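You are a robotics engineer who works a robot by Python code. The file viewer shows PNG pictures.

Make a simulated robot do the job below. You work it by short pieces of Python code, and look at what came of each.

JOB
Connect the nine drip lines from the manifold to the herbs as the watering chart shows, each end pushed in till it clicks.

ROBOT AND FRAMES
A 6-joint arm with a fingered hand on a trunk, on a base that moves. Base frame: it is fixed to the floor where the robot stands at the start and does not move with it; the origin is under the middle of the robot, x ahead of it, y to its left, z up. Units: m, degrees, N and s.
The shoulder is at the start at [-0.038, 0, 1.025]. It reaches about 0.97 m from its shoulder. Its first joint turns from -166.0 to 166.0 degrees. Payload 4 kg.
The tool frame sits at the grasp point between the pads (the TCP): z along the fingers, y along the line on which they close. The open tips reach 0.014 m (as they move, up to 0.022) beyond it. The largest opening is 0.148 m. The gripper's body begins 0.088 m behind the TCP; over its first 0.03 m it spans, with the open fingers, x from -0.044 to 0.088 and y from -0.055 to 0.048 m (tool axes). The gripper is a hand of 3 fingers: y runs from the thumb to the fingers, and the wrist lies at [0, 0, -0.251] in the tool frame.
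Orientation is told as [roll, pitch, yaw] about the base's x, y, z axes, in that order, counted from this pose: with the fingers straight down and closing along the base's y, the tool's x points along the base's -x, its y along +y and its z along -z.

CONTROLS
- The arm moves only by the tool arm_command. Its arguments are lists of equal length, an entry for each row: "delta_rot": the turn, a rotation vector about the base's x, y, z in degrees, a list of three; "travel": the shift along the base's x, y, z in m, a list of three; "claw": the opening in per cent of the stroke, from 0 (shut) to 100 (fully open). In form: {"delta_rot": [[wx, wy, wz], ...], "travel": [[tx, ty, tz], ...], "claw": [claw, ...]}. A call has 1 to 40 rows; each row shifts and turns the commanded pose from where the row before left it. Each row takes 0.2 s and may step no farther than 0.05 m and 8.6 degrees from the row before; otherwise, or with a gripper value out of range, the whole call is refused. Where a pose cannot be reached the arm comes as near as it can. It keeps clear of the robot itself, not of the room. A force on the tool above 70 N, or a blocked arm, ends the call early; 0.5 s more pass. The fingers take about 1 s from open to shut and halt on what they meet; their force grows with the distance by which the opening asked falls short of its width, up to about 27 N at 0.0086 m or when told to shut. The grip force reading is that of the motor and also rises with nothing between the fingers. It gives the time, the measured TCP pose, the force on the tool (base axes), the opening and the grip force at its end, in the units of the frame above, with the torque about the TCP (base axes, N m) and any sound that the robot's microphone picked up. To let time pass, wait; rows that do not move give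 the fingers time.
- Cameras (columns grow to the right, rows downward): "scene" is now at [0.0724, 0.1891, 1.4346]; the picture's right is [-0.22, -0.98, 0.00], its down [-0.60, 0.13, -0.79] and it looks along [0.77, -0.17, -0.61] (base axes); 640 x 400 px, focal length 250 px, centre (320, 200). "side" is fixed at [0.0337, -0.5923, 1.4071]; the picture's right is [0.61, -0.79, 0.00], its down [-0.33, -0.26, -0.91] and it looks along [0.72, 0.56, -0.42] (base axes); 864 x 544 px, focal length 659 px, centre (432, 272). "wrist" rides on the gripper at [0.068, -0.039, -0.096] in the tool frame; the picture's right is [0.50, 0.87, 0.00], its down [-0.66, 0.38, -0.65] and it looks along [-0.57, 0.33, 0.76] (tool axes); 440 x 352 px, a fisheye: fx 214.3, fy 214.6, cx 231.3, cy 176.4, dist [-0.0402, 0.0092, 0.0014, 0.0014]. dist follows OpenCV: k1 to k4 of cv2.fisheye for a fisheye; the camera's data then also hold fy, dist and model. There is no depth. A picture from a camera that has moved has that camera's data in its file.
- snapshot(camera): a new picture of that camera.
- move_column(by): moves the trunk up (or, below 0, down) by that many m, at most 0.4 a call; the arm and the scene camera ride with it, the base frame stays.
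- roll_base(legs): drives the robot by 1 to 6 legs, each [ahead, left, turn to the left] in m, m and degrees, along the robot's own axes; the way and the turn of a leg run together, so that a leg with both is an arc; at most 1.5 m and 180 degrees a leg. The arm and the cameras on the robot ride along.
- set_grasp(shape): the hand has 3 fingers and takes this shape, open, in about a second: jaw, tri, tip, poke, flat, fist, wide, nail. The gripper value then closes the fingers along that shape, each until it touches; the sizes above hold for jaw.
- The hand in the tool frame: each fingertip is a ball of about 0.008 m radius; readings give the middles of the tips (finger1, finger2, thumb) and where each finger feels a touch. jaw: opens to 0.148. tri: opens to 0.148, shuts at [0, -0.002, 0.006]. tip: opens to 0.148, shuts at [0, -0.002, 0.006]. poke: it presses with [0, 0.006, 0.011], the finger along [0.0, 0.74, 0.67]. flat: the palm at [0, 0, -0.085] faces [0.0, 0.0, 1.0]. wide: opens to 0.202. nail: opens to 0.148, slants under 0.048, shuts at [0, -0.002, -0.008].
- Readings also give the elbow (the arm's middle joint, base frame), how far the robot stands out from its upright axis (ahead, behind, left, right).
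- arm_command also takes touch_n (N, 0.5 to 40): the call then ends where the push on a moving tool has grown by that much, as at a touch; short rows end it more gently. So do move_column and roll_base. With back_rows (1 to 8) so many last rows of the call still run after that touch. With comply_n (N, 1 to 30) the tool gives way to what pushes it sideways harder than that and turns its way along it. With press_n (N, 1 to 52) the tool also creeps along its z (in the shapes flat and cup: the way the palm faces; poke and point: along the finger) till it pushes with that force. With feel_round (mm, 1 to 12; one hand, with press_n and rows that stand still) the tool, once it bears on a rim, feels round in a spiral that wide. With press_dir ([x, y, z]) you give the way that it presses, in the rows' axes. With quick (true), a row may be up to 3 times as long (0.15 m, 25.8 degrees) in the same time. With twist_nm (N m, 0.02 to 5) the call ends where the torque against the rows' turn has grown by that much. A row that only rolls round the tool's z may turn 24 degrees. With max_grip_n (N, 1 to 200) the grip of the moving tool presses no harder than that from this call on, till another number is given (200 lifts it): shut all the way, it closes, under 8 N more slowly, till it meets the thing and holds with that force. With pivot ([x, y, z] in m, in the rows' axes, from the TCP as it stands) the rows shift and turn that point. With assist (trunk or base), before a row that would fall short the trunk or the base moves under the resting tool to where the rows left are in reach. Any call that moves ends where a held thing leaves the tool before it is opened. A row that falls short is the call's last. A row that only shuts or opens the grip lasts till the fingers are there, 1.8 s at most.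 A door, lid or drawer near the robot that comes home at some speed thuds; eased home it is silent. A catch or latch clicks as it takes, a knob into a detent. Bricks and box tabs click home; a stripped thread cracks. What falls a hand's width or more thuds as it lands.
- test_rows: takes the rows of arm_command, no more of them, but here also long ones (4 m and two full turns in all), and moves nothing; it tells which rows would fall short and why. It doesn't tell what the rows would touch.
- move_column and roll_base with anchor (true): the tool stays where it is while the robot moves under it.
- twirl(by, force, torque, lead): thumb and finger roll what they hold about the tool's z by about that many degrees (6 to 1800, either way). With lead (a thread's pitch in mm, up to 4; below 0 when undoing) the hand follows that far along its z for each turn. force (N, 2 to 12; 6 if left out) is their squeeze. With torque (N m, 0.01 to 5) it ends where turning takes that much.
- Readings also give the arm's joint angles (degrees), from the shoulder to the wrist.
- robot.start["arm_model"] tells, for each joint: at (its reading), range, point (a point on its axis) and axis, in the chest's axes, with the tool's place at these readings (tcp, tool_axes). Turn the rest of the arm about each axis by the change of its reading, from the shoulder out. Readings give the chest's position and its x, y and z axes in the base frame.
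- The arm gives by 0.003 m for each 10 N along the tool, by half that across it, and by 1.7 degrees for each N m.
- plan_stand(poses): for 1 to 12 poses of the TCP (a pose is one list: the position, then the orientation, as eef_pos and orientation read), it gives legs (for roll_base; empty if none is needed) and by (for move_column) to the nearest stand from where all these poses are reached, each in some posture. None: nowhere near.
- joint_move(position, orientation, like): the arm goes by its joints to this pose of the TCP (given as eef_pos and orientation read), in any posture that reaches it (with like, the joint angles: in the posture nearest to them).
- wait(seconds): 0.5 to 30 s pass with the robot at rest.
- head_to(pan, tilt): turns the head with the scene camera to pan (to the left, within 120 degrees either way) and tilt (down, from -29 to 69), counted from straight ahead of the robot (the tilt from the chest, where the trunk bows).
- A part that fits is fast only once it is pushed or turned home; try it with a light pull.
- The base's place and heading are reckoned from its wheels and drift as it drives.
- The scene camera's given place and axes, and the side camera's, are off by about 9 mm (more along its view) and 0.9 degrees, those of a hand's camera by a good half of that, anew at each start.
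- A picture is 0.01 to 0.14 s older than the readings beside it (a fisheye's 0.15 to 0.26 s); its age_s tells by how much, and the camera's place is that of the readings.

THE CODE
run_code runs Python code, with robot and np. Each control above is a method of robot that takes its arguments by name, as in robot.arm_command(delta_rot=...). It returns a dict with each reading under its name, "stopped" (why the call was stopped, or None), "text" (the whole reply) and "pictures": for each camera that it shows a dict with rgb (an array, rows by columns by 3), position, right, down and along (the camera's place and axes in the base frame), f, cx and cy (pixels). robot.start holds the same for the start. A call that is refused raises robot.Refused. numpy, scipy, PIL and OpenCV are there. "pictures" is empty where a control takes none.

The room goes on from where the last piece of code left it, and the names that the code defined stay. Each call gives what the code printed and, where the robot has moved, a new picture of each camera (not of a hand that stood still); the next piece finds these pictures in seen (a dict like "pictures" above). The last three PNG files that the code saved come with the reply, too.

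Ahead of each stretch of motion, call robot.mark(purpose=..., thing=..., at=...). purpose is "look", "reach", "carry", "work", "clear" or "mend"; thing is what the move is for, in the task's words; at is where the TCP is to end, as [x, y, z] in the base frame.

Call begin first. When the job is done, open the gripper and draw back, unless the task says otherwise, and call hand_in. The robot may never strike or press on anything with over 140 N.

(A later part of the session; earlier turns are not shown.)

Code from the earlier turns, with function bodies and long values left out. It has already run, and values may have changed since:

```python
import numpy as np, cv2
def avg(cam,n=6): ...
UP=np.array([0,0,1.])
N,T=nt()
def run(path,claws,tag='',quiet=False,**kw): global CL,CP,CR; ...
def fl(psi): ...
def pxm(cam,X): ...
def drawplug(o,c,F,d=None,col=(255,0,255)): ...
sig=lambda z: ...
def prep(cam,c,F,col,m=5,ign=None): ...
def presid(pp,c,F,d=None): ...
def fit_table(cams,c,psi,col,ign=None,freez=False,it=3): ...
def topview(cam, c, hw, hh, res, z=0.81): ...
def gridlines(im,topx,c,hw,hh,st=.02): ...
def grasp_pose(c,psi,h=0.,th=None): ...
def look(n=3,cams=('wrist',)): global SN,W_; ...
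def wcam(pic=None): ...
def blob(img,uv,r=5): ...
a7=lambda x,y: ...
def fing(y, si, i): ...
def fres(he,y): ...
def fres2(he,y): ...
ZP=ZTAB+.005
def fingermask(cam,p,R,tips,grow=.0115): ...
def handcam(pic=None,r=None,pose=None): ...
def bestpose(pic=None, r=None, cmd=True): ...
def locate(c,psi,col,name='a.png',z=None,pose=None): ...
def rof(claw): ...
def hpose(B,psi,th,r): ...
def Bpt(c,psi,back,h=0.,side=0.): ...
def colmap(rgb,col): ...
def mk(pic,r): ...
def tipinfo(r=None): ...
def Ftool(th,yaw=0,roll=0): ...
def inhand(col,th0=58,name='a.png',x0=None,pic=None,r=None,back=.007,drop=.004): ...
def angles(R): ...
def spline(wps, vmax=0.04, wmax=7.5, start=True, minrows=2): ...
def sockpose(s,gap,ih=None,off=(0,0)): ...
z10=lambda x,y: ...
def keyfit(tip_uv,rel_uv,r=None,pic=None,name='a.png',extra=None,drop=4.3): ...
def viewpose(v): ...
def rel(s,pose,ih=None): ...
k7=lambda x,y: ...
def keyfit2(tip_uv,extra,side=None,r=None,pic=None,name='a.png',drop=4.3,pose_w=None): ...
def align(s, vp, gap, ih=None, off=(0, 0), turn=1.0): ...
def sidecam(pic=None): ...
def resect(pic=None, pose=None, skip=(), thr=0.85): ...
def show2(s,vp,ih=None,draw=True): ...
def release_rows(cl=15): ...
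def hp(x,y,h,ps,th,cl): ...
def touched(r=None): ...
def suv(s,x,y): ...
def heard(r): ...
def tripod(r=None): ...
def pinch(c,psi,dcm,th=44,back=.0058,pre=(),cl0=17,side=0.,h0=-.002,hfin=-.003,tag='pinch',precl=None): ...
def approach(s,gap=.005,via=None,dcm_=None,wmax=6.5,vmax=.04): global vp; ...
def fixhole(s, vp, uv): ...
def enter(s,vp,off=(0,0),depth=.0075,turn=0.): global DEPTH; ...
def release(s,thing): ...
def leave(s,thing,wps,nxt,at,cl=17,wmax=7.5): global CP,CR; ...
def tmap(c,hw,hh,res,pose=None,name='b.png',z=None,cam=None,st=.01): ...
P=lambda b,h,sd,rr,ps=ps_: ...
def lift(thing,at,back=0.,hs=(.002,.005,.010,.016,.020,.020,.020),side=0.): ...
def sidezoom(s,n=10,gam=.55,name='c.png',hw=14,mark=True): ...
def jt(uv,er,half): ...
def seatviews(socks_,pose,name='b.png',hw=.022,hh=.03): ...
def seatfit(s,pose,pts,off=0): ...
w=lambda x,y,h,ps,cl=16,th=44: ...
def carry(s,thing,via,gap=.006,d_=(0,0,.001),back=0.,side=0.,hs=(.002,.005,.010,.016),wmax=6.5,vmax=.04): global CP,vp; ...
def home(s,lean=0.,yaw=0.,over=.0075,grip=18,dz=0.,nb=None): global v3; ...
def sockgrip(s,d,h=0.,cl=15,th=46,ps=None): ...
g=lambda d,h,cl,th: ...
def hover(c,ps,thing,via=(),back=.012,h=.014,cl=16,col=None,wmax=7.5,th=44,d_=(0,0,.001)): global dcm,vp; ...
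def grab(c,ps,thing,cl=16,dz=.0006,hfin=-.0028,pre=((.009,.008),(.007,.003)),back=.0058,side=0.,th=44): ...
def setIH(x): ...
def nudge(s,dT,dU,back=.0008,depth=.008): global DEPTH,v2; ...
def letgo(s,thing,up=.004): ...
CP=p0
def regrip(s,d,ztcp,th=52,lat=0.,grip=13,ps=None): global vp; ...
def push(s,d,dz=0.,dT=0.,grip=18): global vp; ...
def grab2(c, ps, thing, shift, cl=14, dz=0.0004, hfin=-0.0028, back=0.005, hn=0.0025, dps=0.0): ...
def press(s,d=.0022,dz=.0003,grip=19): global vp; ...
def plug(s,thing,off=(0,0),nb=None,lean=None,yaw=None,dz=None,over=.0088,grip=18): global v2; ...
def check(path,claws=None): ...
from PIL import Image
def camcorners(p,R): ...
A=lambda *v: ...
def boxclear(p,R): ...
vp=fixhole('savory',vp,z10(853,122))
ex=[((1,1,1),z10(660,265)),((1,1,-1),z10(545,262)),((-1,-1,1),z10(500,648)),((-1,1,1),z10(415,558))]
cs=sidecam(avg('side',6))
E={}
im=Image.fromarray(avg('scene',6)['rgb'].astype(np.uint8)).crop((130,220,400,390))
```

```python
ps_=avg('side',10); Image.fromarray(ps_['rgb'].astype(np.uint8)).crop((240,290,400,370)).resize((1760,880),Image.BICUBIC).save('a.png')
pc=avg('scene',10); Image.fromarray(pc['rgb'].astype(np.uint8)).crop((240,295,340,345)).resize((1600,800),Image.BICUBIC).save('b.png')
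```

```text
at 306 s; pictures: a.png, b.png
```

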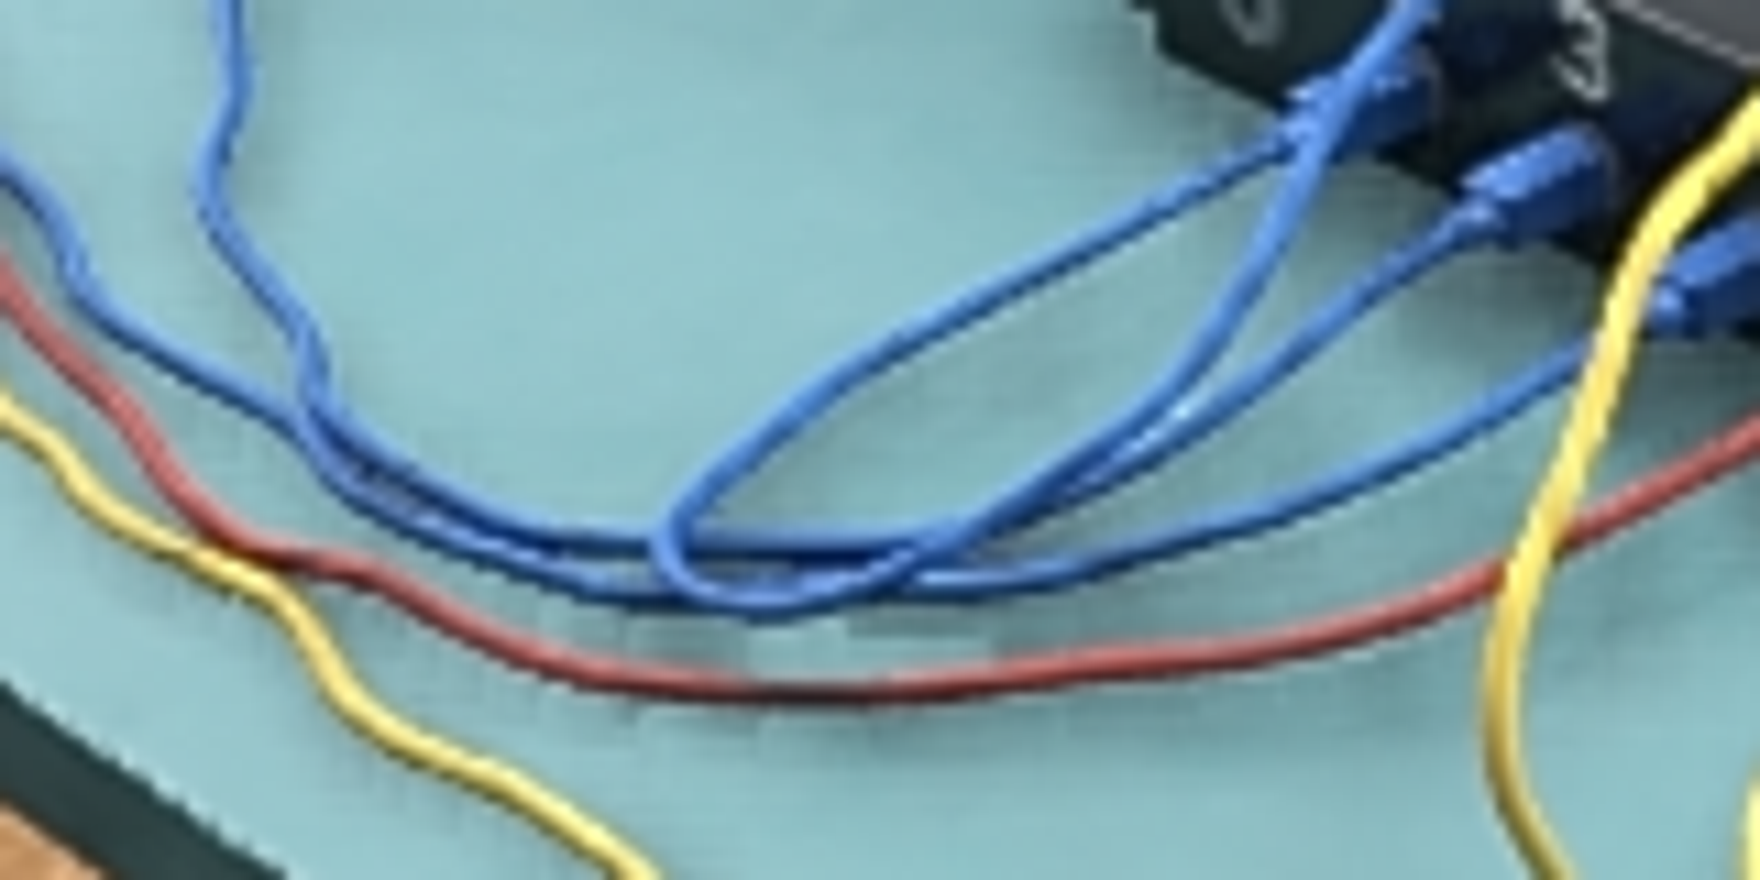

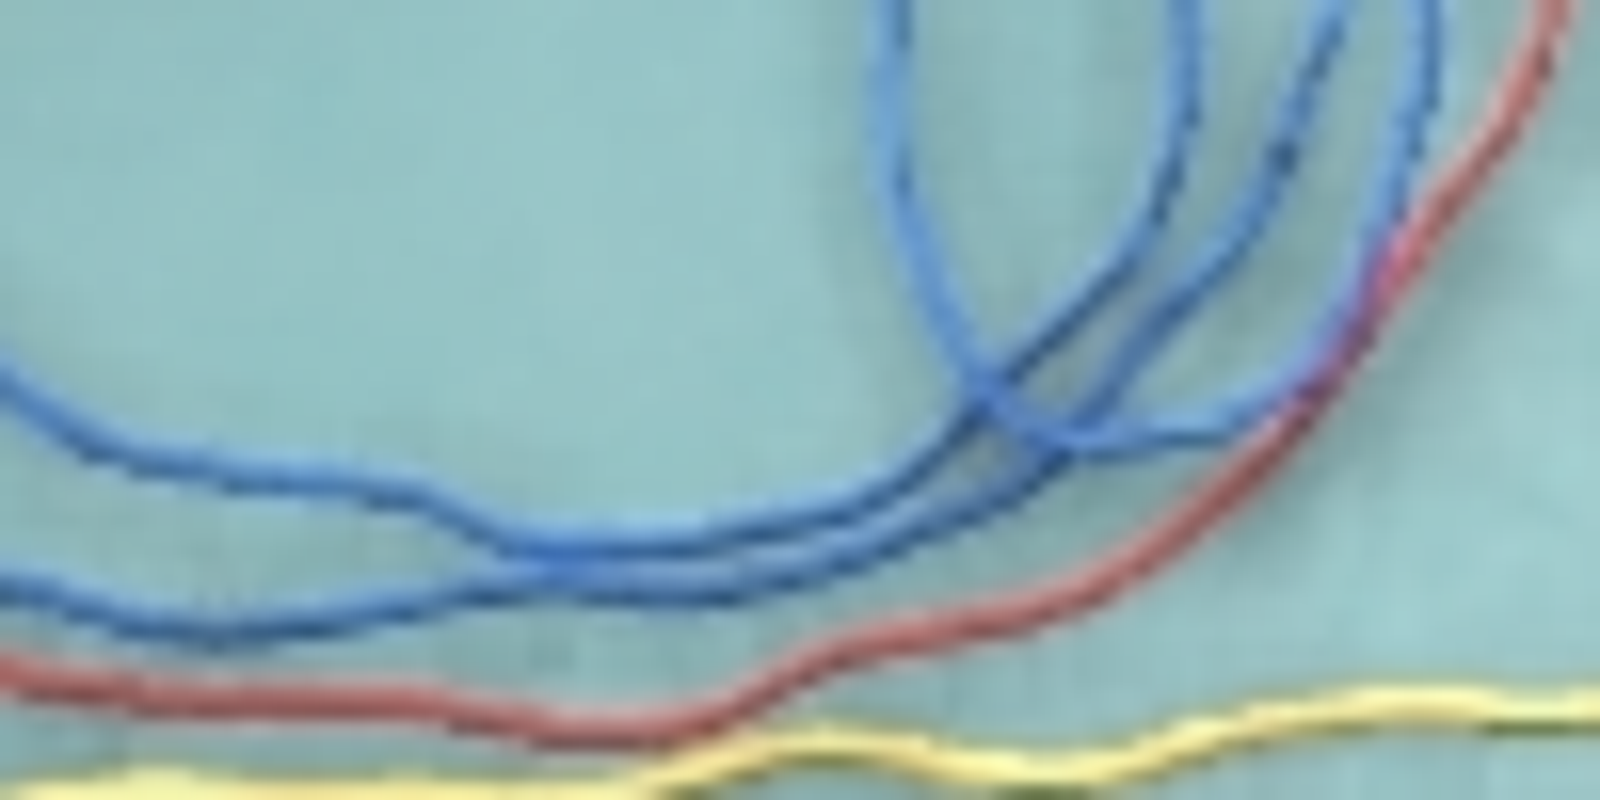

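```python
cY,pY=E['Y1L'][:2]
vias=lambda: [(CP-N*.04+UP*.014,-3,47),(A(.76,-.02,.962),10,53),(A(.705,.25,.935),45,51),(A(.662,.45,.865),76,45)]
hv=hpose(Bpt(cY,pY,.012,.014),pY,44,rof(16))[0]
try:
    check(spline(vias()+[(hv,pY,44)])); good=True
except AssertionError as e: good=False; print(e)
if good:
    letgo('savory',"yellow drip line")
    c,ps=hover(cY,pY,"yellow drip line",via=vias(),col='Y')
```

```text
22 rows: every row is in reach
  qmin [-32.  18.   0. 103. -79. -39.  72.] qmax [ 29.  45.   0. 138. -36. -20. 103.] max step [4. 4. 0. 6. 7. 5. 6.]
released None [0.1, -0.2, 0.2] False
22 rows: every row is in reach
  qmin [-32.  18.   0. 103. -79. -39.  72.] qmax [ 30.  45.   0. 137. -36. -21. 103.] max step [4. 4. 0. 6. 7. 5. 6.]
t 312.6 stop None p [0.6602, 0.4875, 0.8364] o [25.6, 36.8, -59.2] F [0.5, 0.3, 0.2] M [-0.02, -0.03, -0.03] open 0.0226 gf 0.0
  tips [[0.0169, 0.0102, 0.0058], [-0.0163, 0.0097, 0.0058], [0.0001, -0.0196, 0.0063]] q [-32.6, 44.6, 0.0, 103.5, -79.4, -28.5, 95.2]
   ['mean force: [0.13, 0.69, -0.54]', "joints allow a turn about the tool's z of: [80.0, -260.0]"]
  p-cmd mm [-1.8  0.4  0.3] rot [-0.23  0.03  0.45]
rings [] corr [0. 0. 0. 0. 0. 0.] rms 0.0
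plug [0.6649 0.5002 0.8053] 83.8 err 0.105 cmd-pose mm [ 1.3  0.4 -0.5]
at 313 s; pictures: scene, wrist, side, a.png, b.png
```

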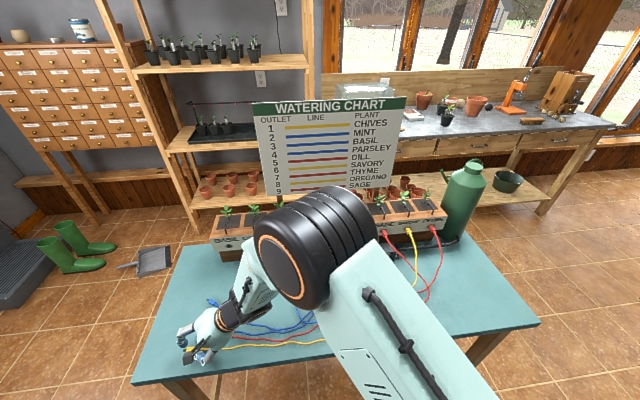

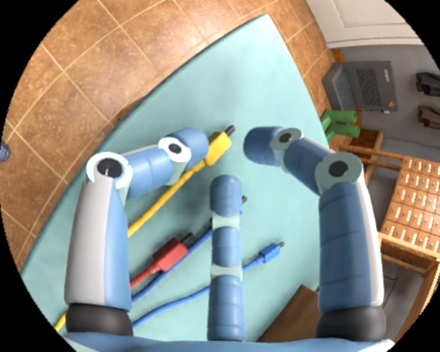

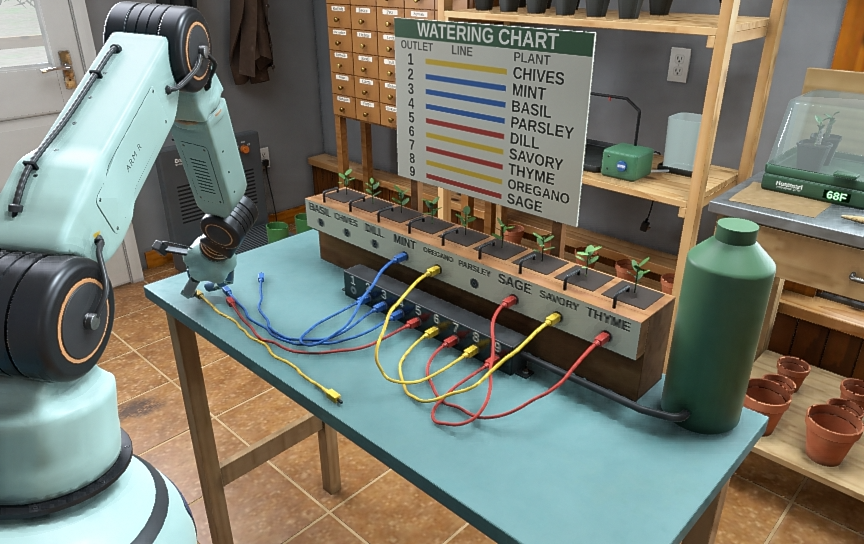

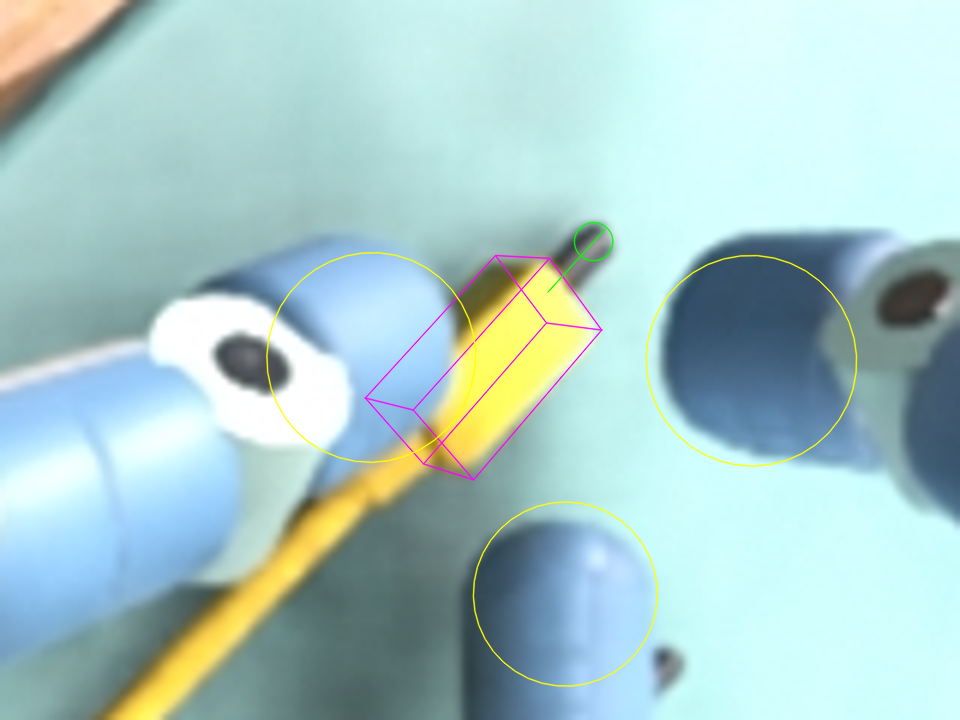

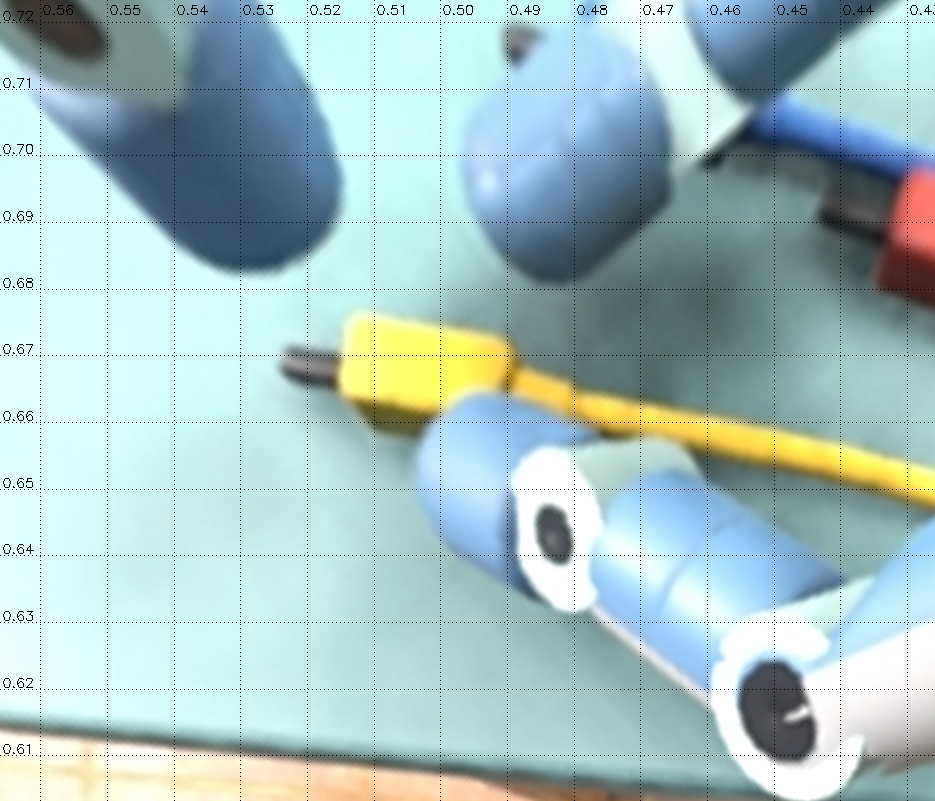

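```python
grab(c,82.5,"yellow drip line",dz=.0009,back=.0062)
```

```text
t 315.4 stop None p [0.6667, 0.4961, 0.8175] o [25.6, 37.0, -58.8] F [-0.3, -0.7, 0.0] M [-0.04, -0.04, -0.03] open 0.0158 gf 7.5
  tips [[0.0041, 0.0032, 0.0002], [-0.01, 0.0083, 0.0046], [-0.0004, -0.013, 0.0039]] q [-32.9, 47.9, 0.0, 100.4, -79.3, -28.6, 94.9]
   ['mean force: [0.12, 0.02, -0.11]', 'touch: [-, [-0.0067, 0.0034, 0.005], [-0.0021, -0.0075, 0.0044]]', "joints allow a turn about the tool's z of: [80.0, -260.0]"]
  p-cmd mm [1.1 0.  0.1] rot [-0.06  0.13  0.05]
    top u,l,z mm [ 5.2 -0.7  0.2] height over table 20.6
    right u,l,z mm [ -4.5 -12.2   4.6] height over table 10.7
    left u,l,z mm [-6.8 11.1  3.9] height over table 9.7
    touch right [-4.1 -6.3  5. ] height 10.7
    touch left [-5.6  5.4  4.4] height 10.2
gf 9.9 F [0.5, -0.8, 0.6] open 0.0148
    top u,l,z mm [ 4.   0.2 -0.5] height over table 20.5
    right u,l,z mm [ -5.1 -11.1   5.4] height over table 9.9
    left u,l,z mm [-7.3 11.5  4.6] height over table 9.0
    touch top [ 0.7 -5.7  7.5] height 12.5
    touch right [-4.7 -5.9  4.1] height 11.2
    touch left [-6.   5.9  5.3] height 9.5
True
at 316 s; pictures: scene, wrist, side, a.png
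```

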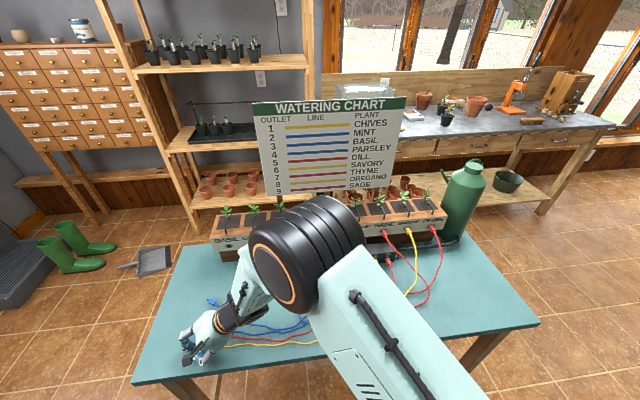

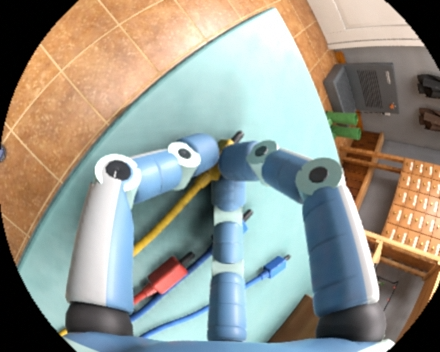

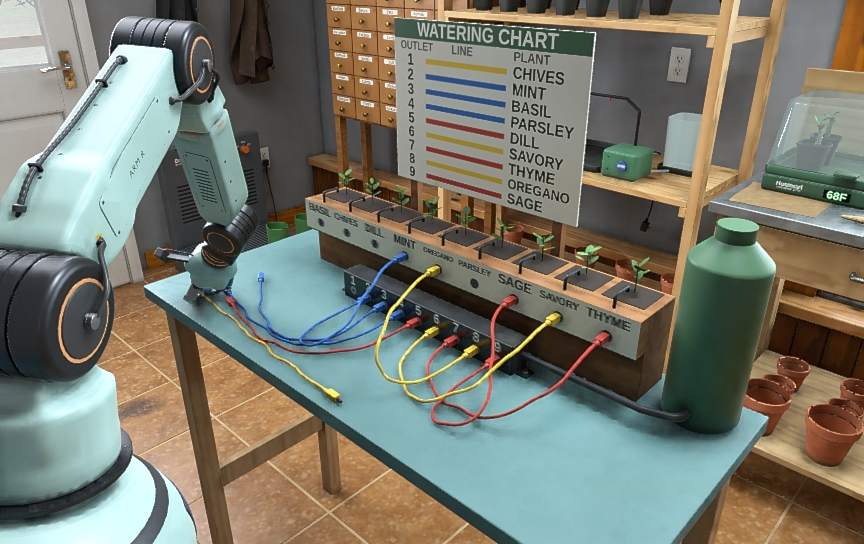

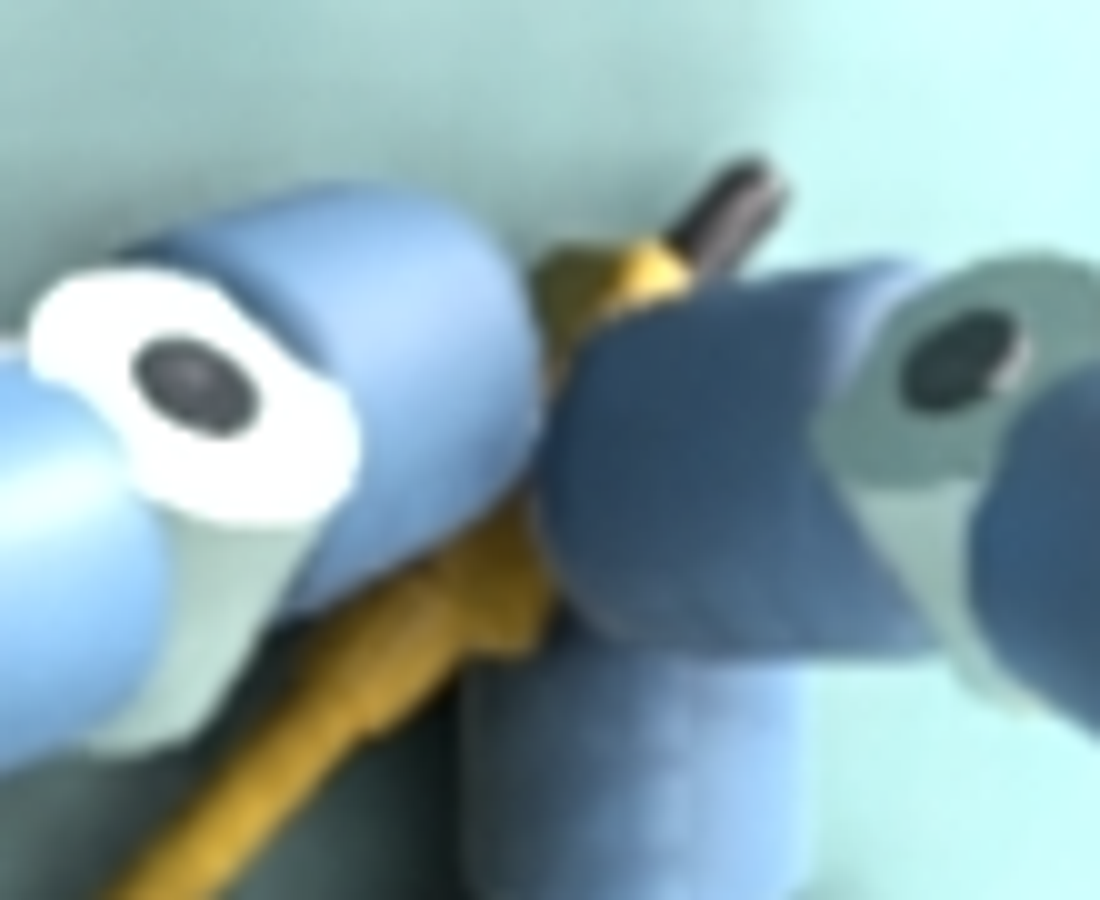

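```python
IH=keyfit2(z10(752,192),[((1,1,1),z10(655,252)),((1,1,-1),z10(552,256)),((-1,-1,1),z10(520,648)),((-1,1,1),z10(428,558))],name='c.png',drop=5.5)
x=IH['x'].copy(); IH=setIH([44.5,x[1]*.6,0,x[3],-1,-5.6])
carry('chives',"yellow drip line",lambda pg,ps,th:[(A(.695,.462,.878),64,45),(A(.775,.375,.922),28,46),(pg-N*.035+UP*.004,ps+6,th+.5)],back=.004,d_=(0,0,.0005),vmax=.034)
```

```text
in hand: th,yaw,roll,fwd,left,up [42.1  4.7 -1.2  6.  -0.8 -4.7] sd [1.5 1.1 3.6 0.4 0.4 0.8] res [-0.7  0.3  0.3  0.2  1.5 -1.4  0.7  0.9 -1.  -0.8 -0.4  0.9 -0.1 -0.2 -0.3  0.6] tip u,l,z [12.1  1.6 27.8]
21 rows: every row is in reach
  qmin [-33.  32.   0.  91. -81. -31.  -8.] qmax [-32.  48.   0. 113.  95. -18.  97.] max step [ 1.  2.  0.  5. 15.  3. 10.]
t 318.1 stop stopped in row 9: the held thing left the tool; the commanded pose is now the measured one p [0.68, 0.4764, 0.8587] o [26.2, 37.7, -67.9] F [-0.3, 0.1, -0.5] M [0.0, 0.02, 0.02] open 0.0021 gf 0.0
  tips [[0.0079, 0.0054, 0.0066], [-0.0084, 0.0034, 0.006], [0.0002, -0.0095, 0.0054]] q [-32.5, 41.0, 0.0, 106.6, -67.6, -25.8, 91.4]
   ["joints allow a turn about the tool's z of: [80.0, -260.0]", 'stopped in row 9: the held thing left the tool; the commanded pose is now the measured one']
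  p-cmd mm [-189.2  159.7  -62.2] rot [ 0.33 -0.14 81.27]
    top u,l,z mm [ 9.5 -0.7  6.6] height over table 60.4
    right u,l,z mm [-5.6 -7.1  6. ] height over table 50.2
    left u,l,z mm [-4.6  8.3  5.4] height over table 51.4
rings [] corr [0. 0. 0. 0. 0. 0.] rms 0.0
chives tip: gap 232.4 right -169.4 up -59.7 mm; axis right -81.2 up 0.3 deg
wrist origin (185, 95) x10; side origin (np.int64(316), np.int64(212)) x20 from column 900
at 318 s; pictures: scene, wrist, side, b.png, a.png, c.png
```

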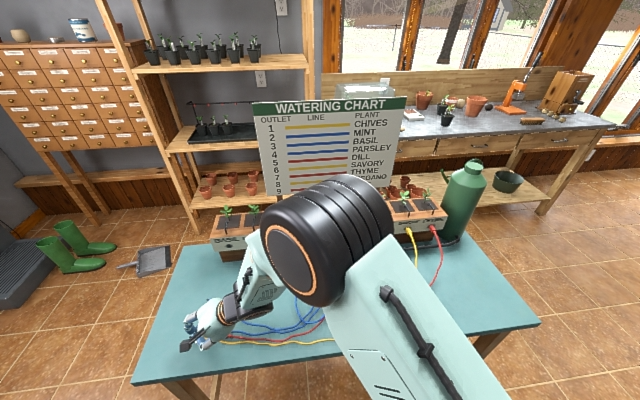

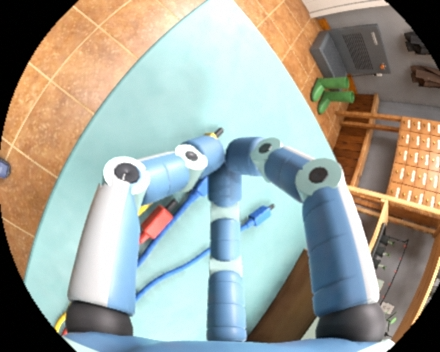

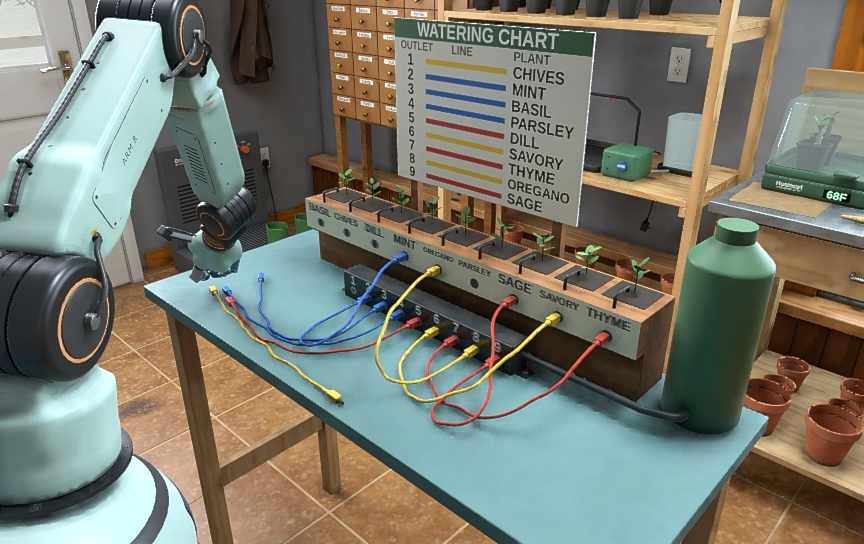

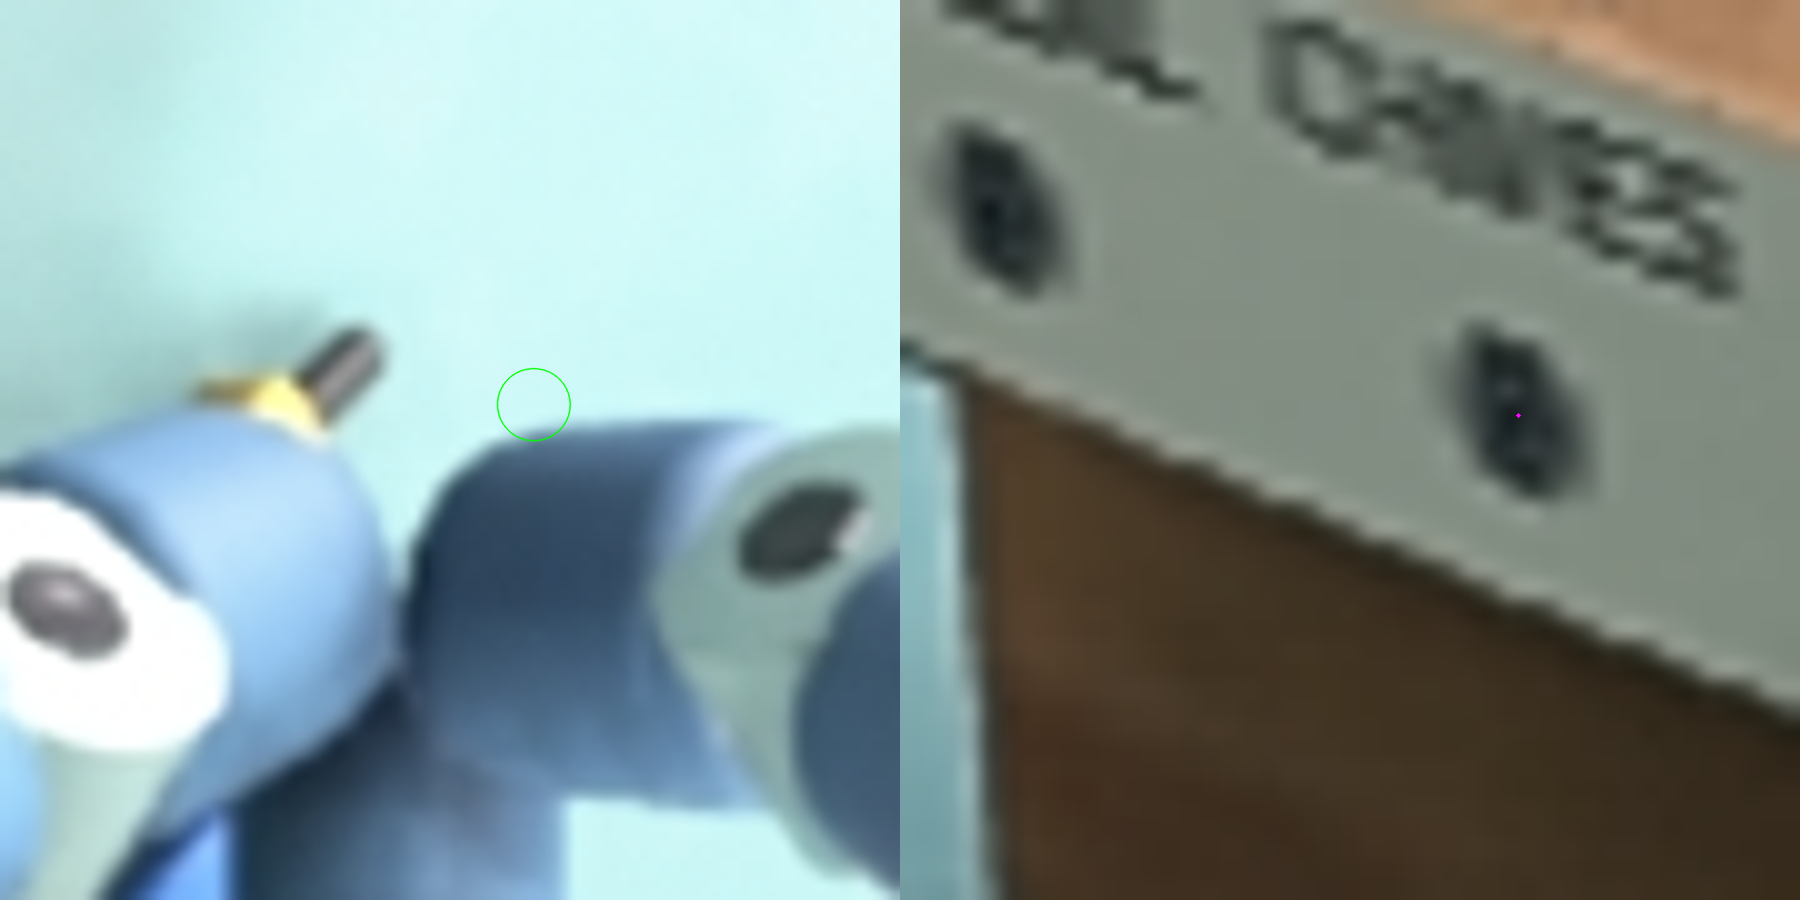

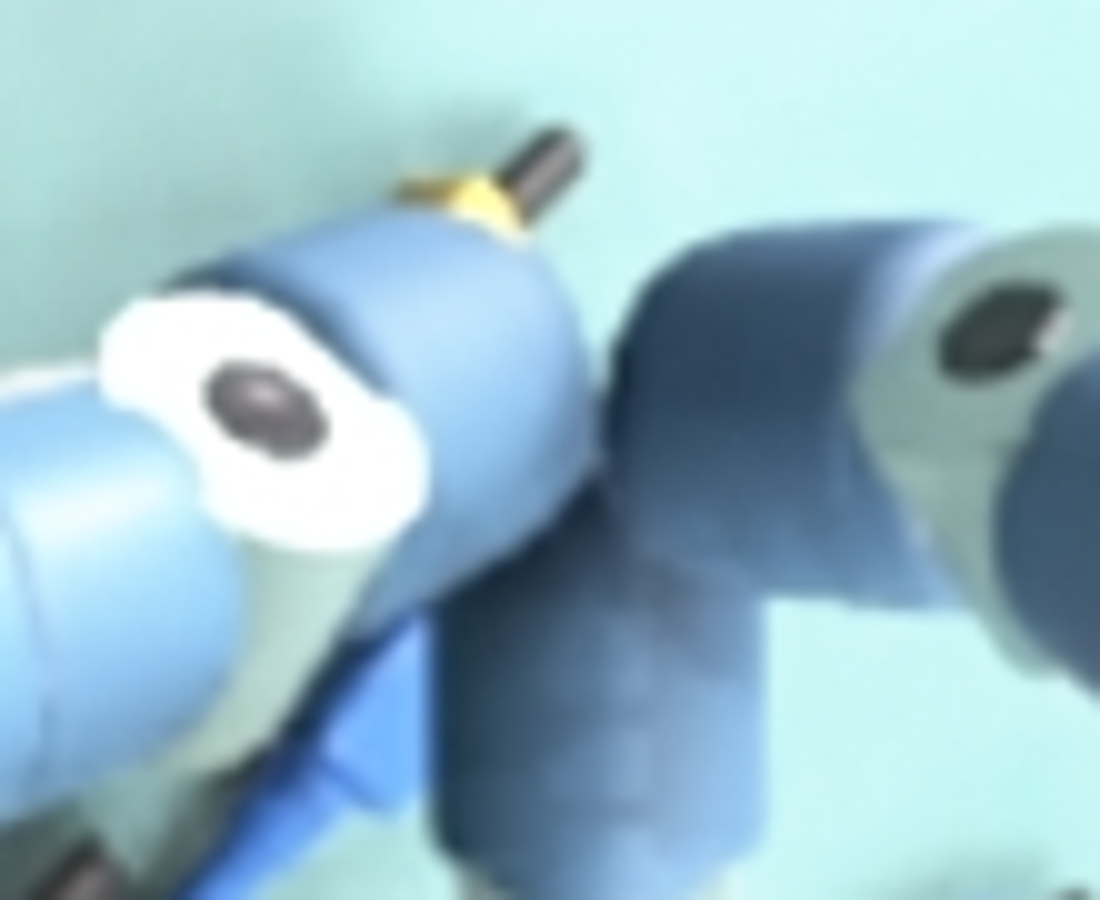

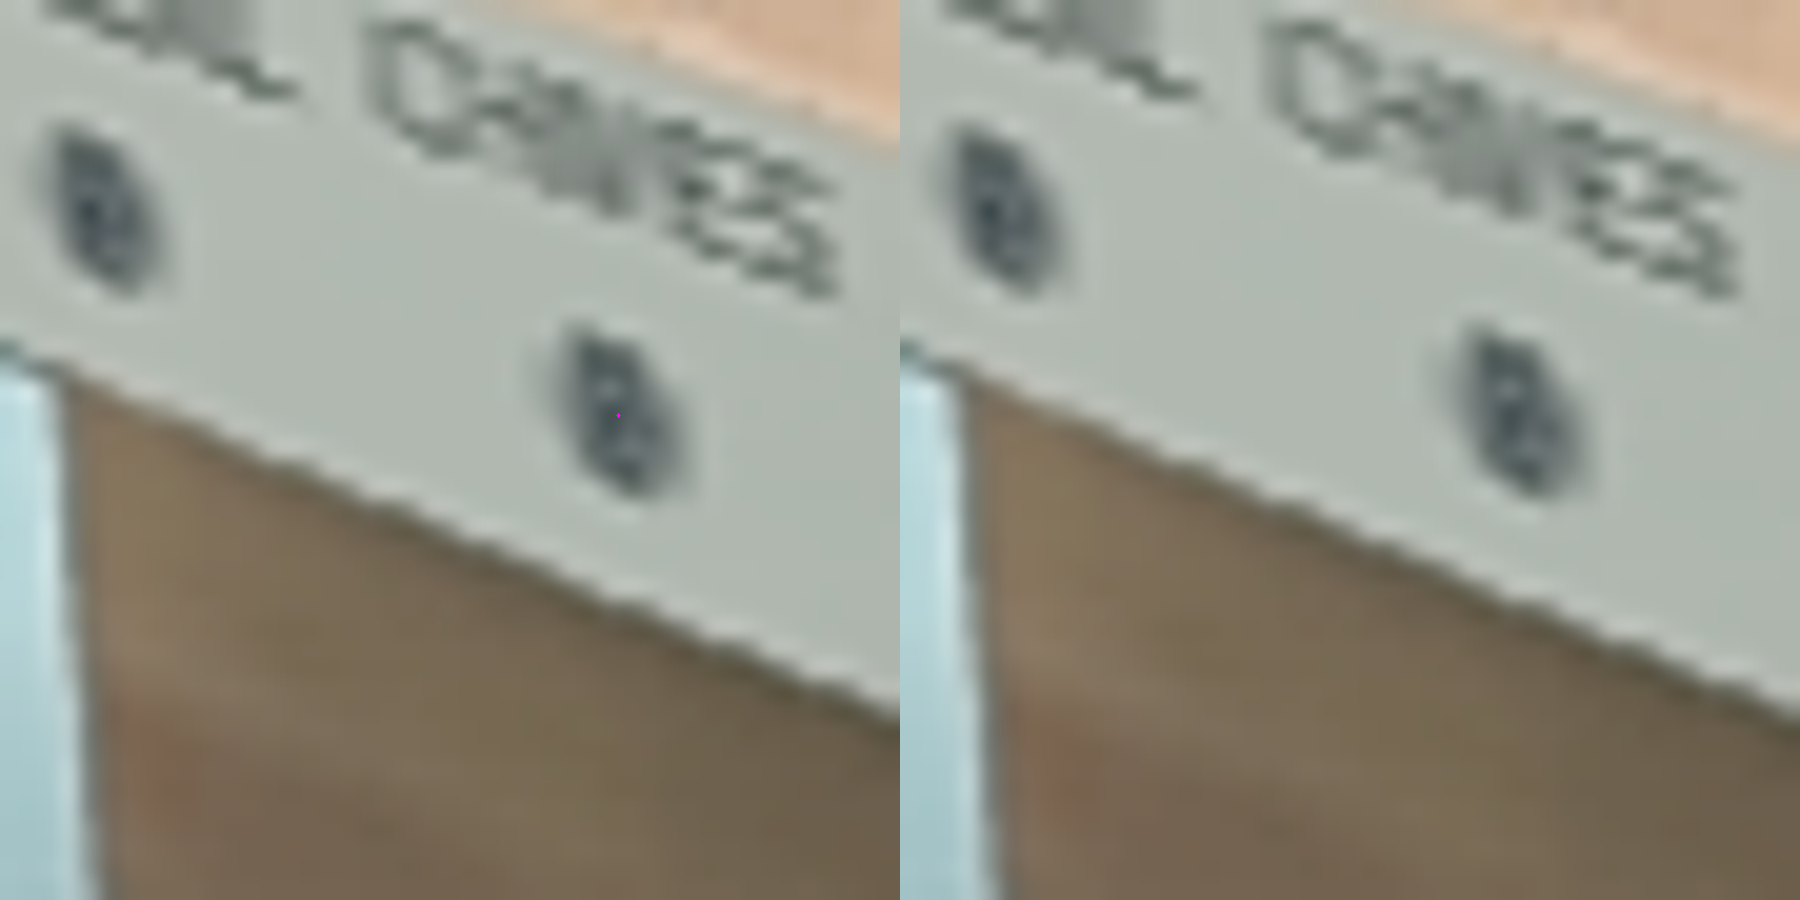

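```python
cs=sidecam(avg('side',6))
print(fit_table([cs],A(.685,.49,ZP),75,'Y')); print(fit_table([cs],A(.708,.4645,ZP),74,'B')); print(fit_table([cs],A(.684,.421,ZP),72,'R')); print(fit_table([cs],A(.59,.035,ZP),-98,'Y'))
look(3,('wrist',)); vp=resect(pose=bestpose()); tmap((.69,.46),.07,.06,.00015)
Image.fromarray(cs['rgb'].astype(np.uint8)).crop((190,260,280,330)).resize((1260,980),Image.BICUBIC).save('a.png')
Image.fromarray(avg('scene',6)['rgb'].astype(np.uint8)).crop((170,290,260,370)).resize((1080,960),Image.BICUBIC).save('c.png')
```

```text
(array([0.6913, 0.4875, 0.8053]), np.float64(71.18448219479858), 0.09832566504461279)
(array([0.7081, 0.4651, 0.8053]), np.float64(74.01017439345233), 0.10950651201728981)
(array([0.6834, 0.4214, 0.8053]), np.float64(72.53739142350587), 0.17732000074276416)
(array([0.59  , 0.0354, 0.8053]), np.float64(-98.76645487549463), 0.1440348333152865)
rings [] corr [0. 0. 0. 0. 0. 0.] rms 0.0
at 318 s; pictures: b.png, a.png, c.png
```

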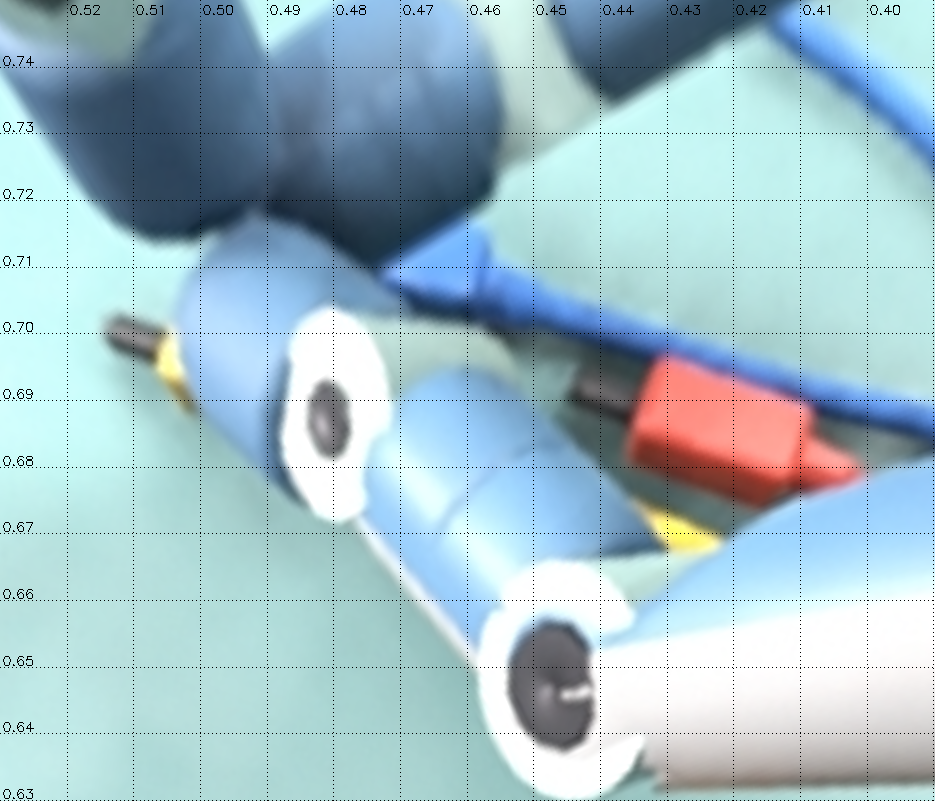

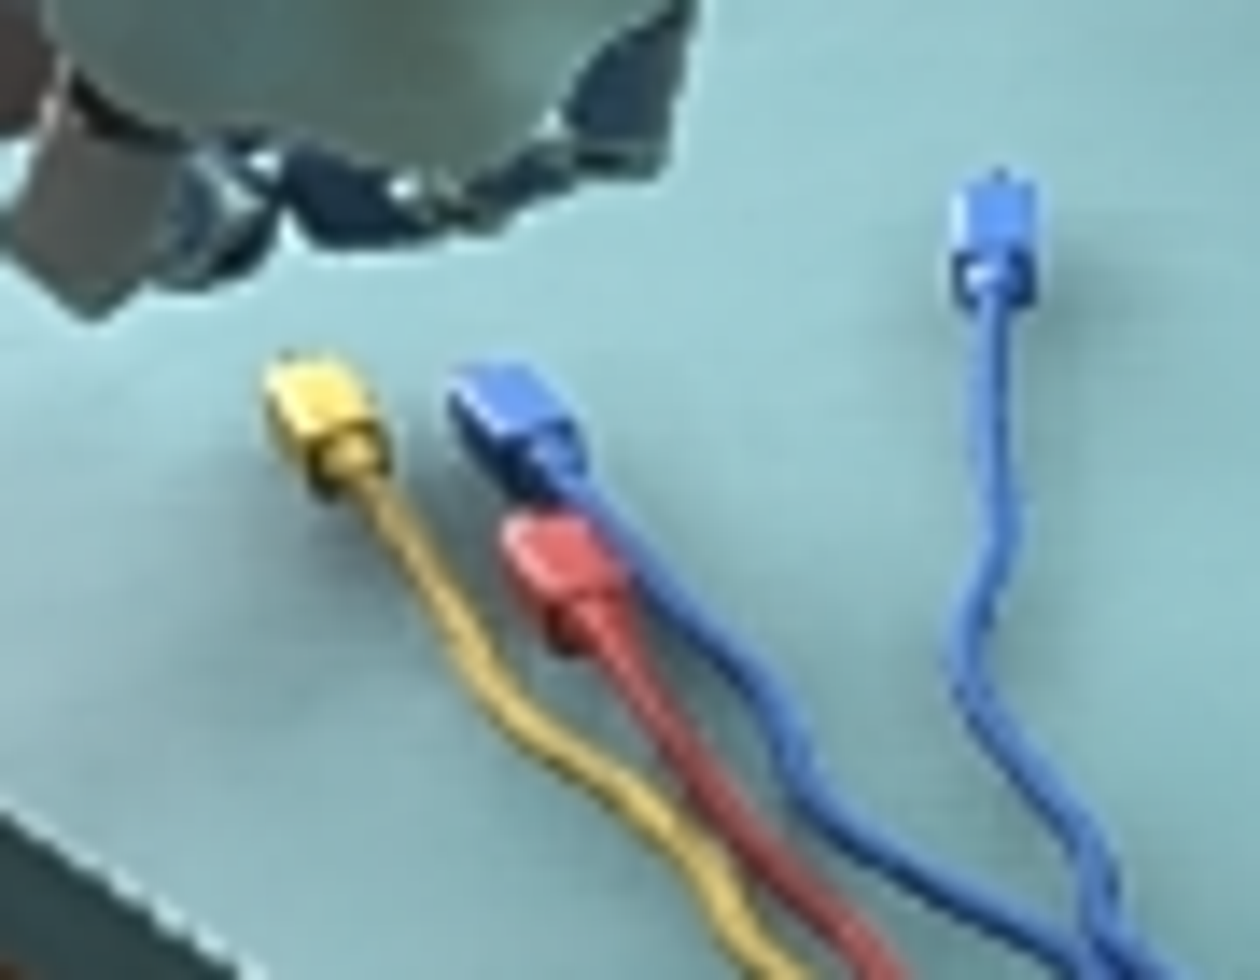

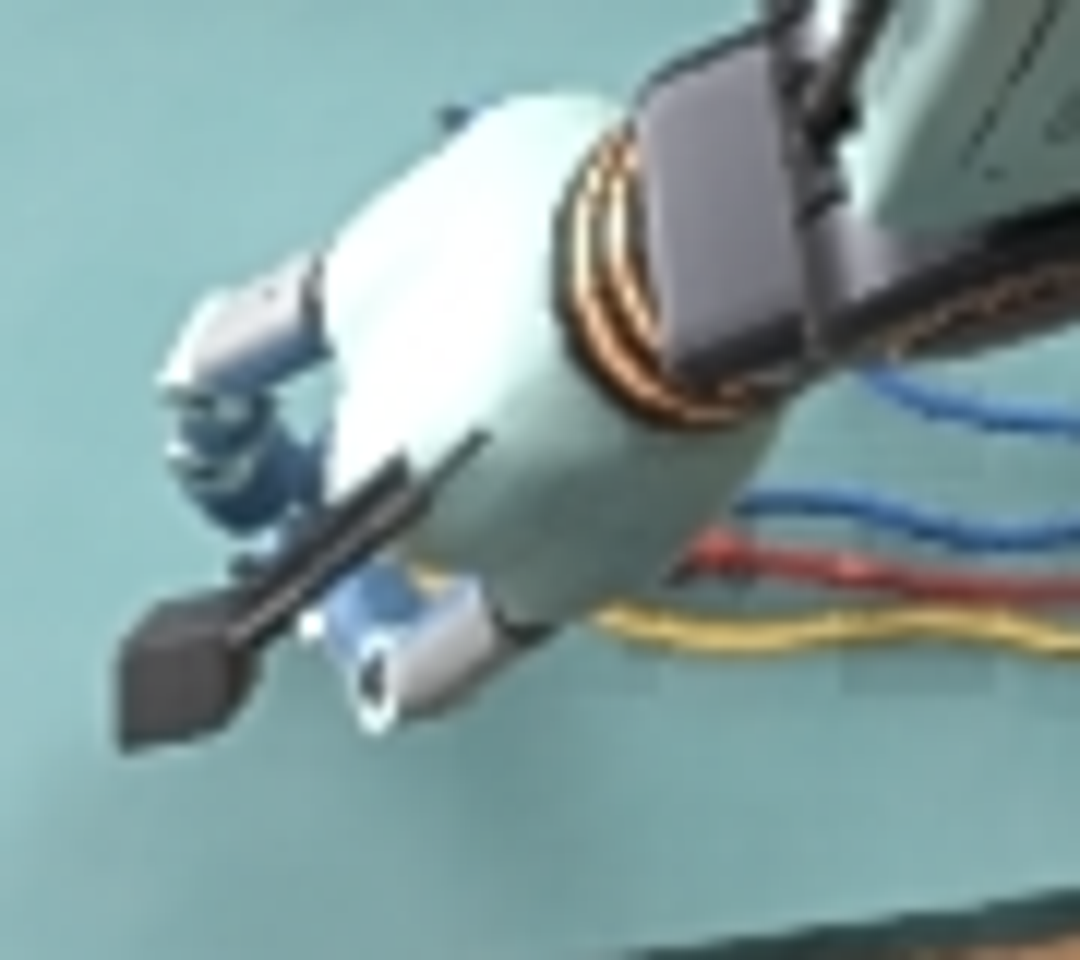

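```python
c0=A(.6927,.4915,ZP); ps0=72.; f_,l_=fl(ps0); dcm=A(0,0,-.0008)
def P(fw,lf,h,ps=ps0,cl=16): q=c0+f_*fw+l_*lf; return hp(q[0],q[1],h,ps,44,cl)
seq=[P(.008,.003,.007),P(.008,.003,.003),P(.008,.004,.001),P(.006,.010,.001),P(.002,.016,.001,73),P(-.002,.021,.001,75),P(-.005,.018,.006,76),P(-.010,.017,.012,77),P(-.012,.017,.014,77)]
path=spline([(P(.005,.003,.015)[0],ps0,44)])+seq
robot.mark(purpose="mend",thing="yellow drip line",at=[float(v) for v in seq[-1][0]])
check(path); r=run(path+[path[-1]]*2,[16]*(len(path)+2),'shift'); look(3,('wrist','side')); vp=resect(pose=bestpose())
c,ps,dcm=locate(c0+l_*.017,77,'Y',pose=vp); tmap(c[:2],.07,.06,.00015)
```

```text
11 rows: every row is in reach
  qmin [-35.  41.   0. 100. -72. -27.  88.] qmax [-32.  48.   0. 107. -63. -23.  93.] max step [1. 3. 0. 3. 4. 1. 2.]
t 321.0 stop None p [0.6733, 0.4884, 0.8353] o [25.9, 36.6, -64.4] F [0.9, 0.2, 0.1] M [-0.02, 0.01, 0.0] open 0.0246 gf 0.2
  tips [[0.0168, 0.0106, 0.0063], [-0.0181, 0.0094, 0.0066], [0.0009, -0.0201, 0.0055]] q [-33.2, 44.7, 0.0, 103.5, -71.5, -26.1, 92.1]
   ['mean force: [-0.16, -0.09, -0.06]', "joints allow a turn about the tool's z of: [80.0, -260.0]"]
  p-cmd mm [-0.2  0.2  1. ] rot [-0.3  -0.26 -0.23]
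rings [] corr [0. 0. 0. 0. 0. 0.] rms 0.0
plug [0.6753 0.4947 0.8053] 83.9 err 0.12 cmd-pose mm [ 0.2 -0.1 -1.2]
at 321 s; pictures: scene, wrist, side, a.png, b.png
```

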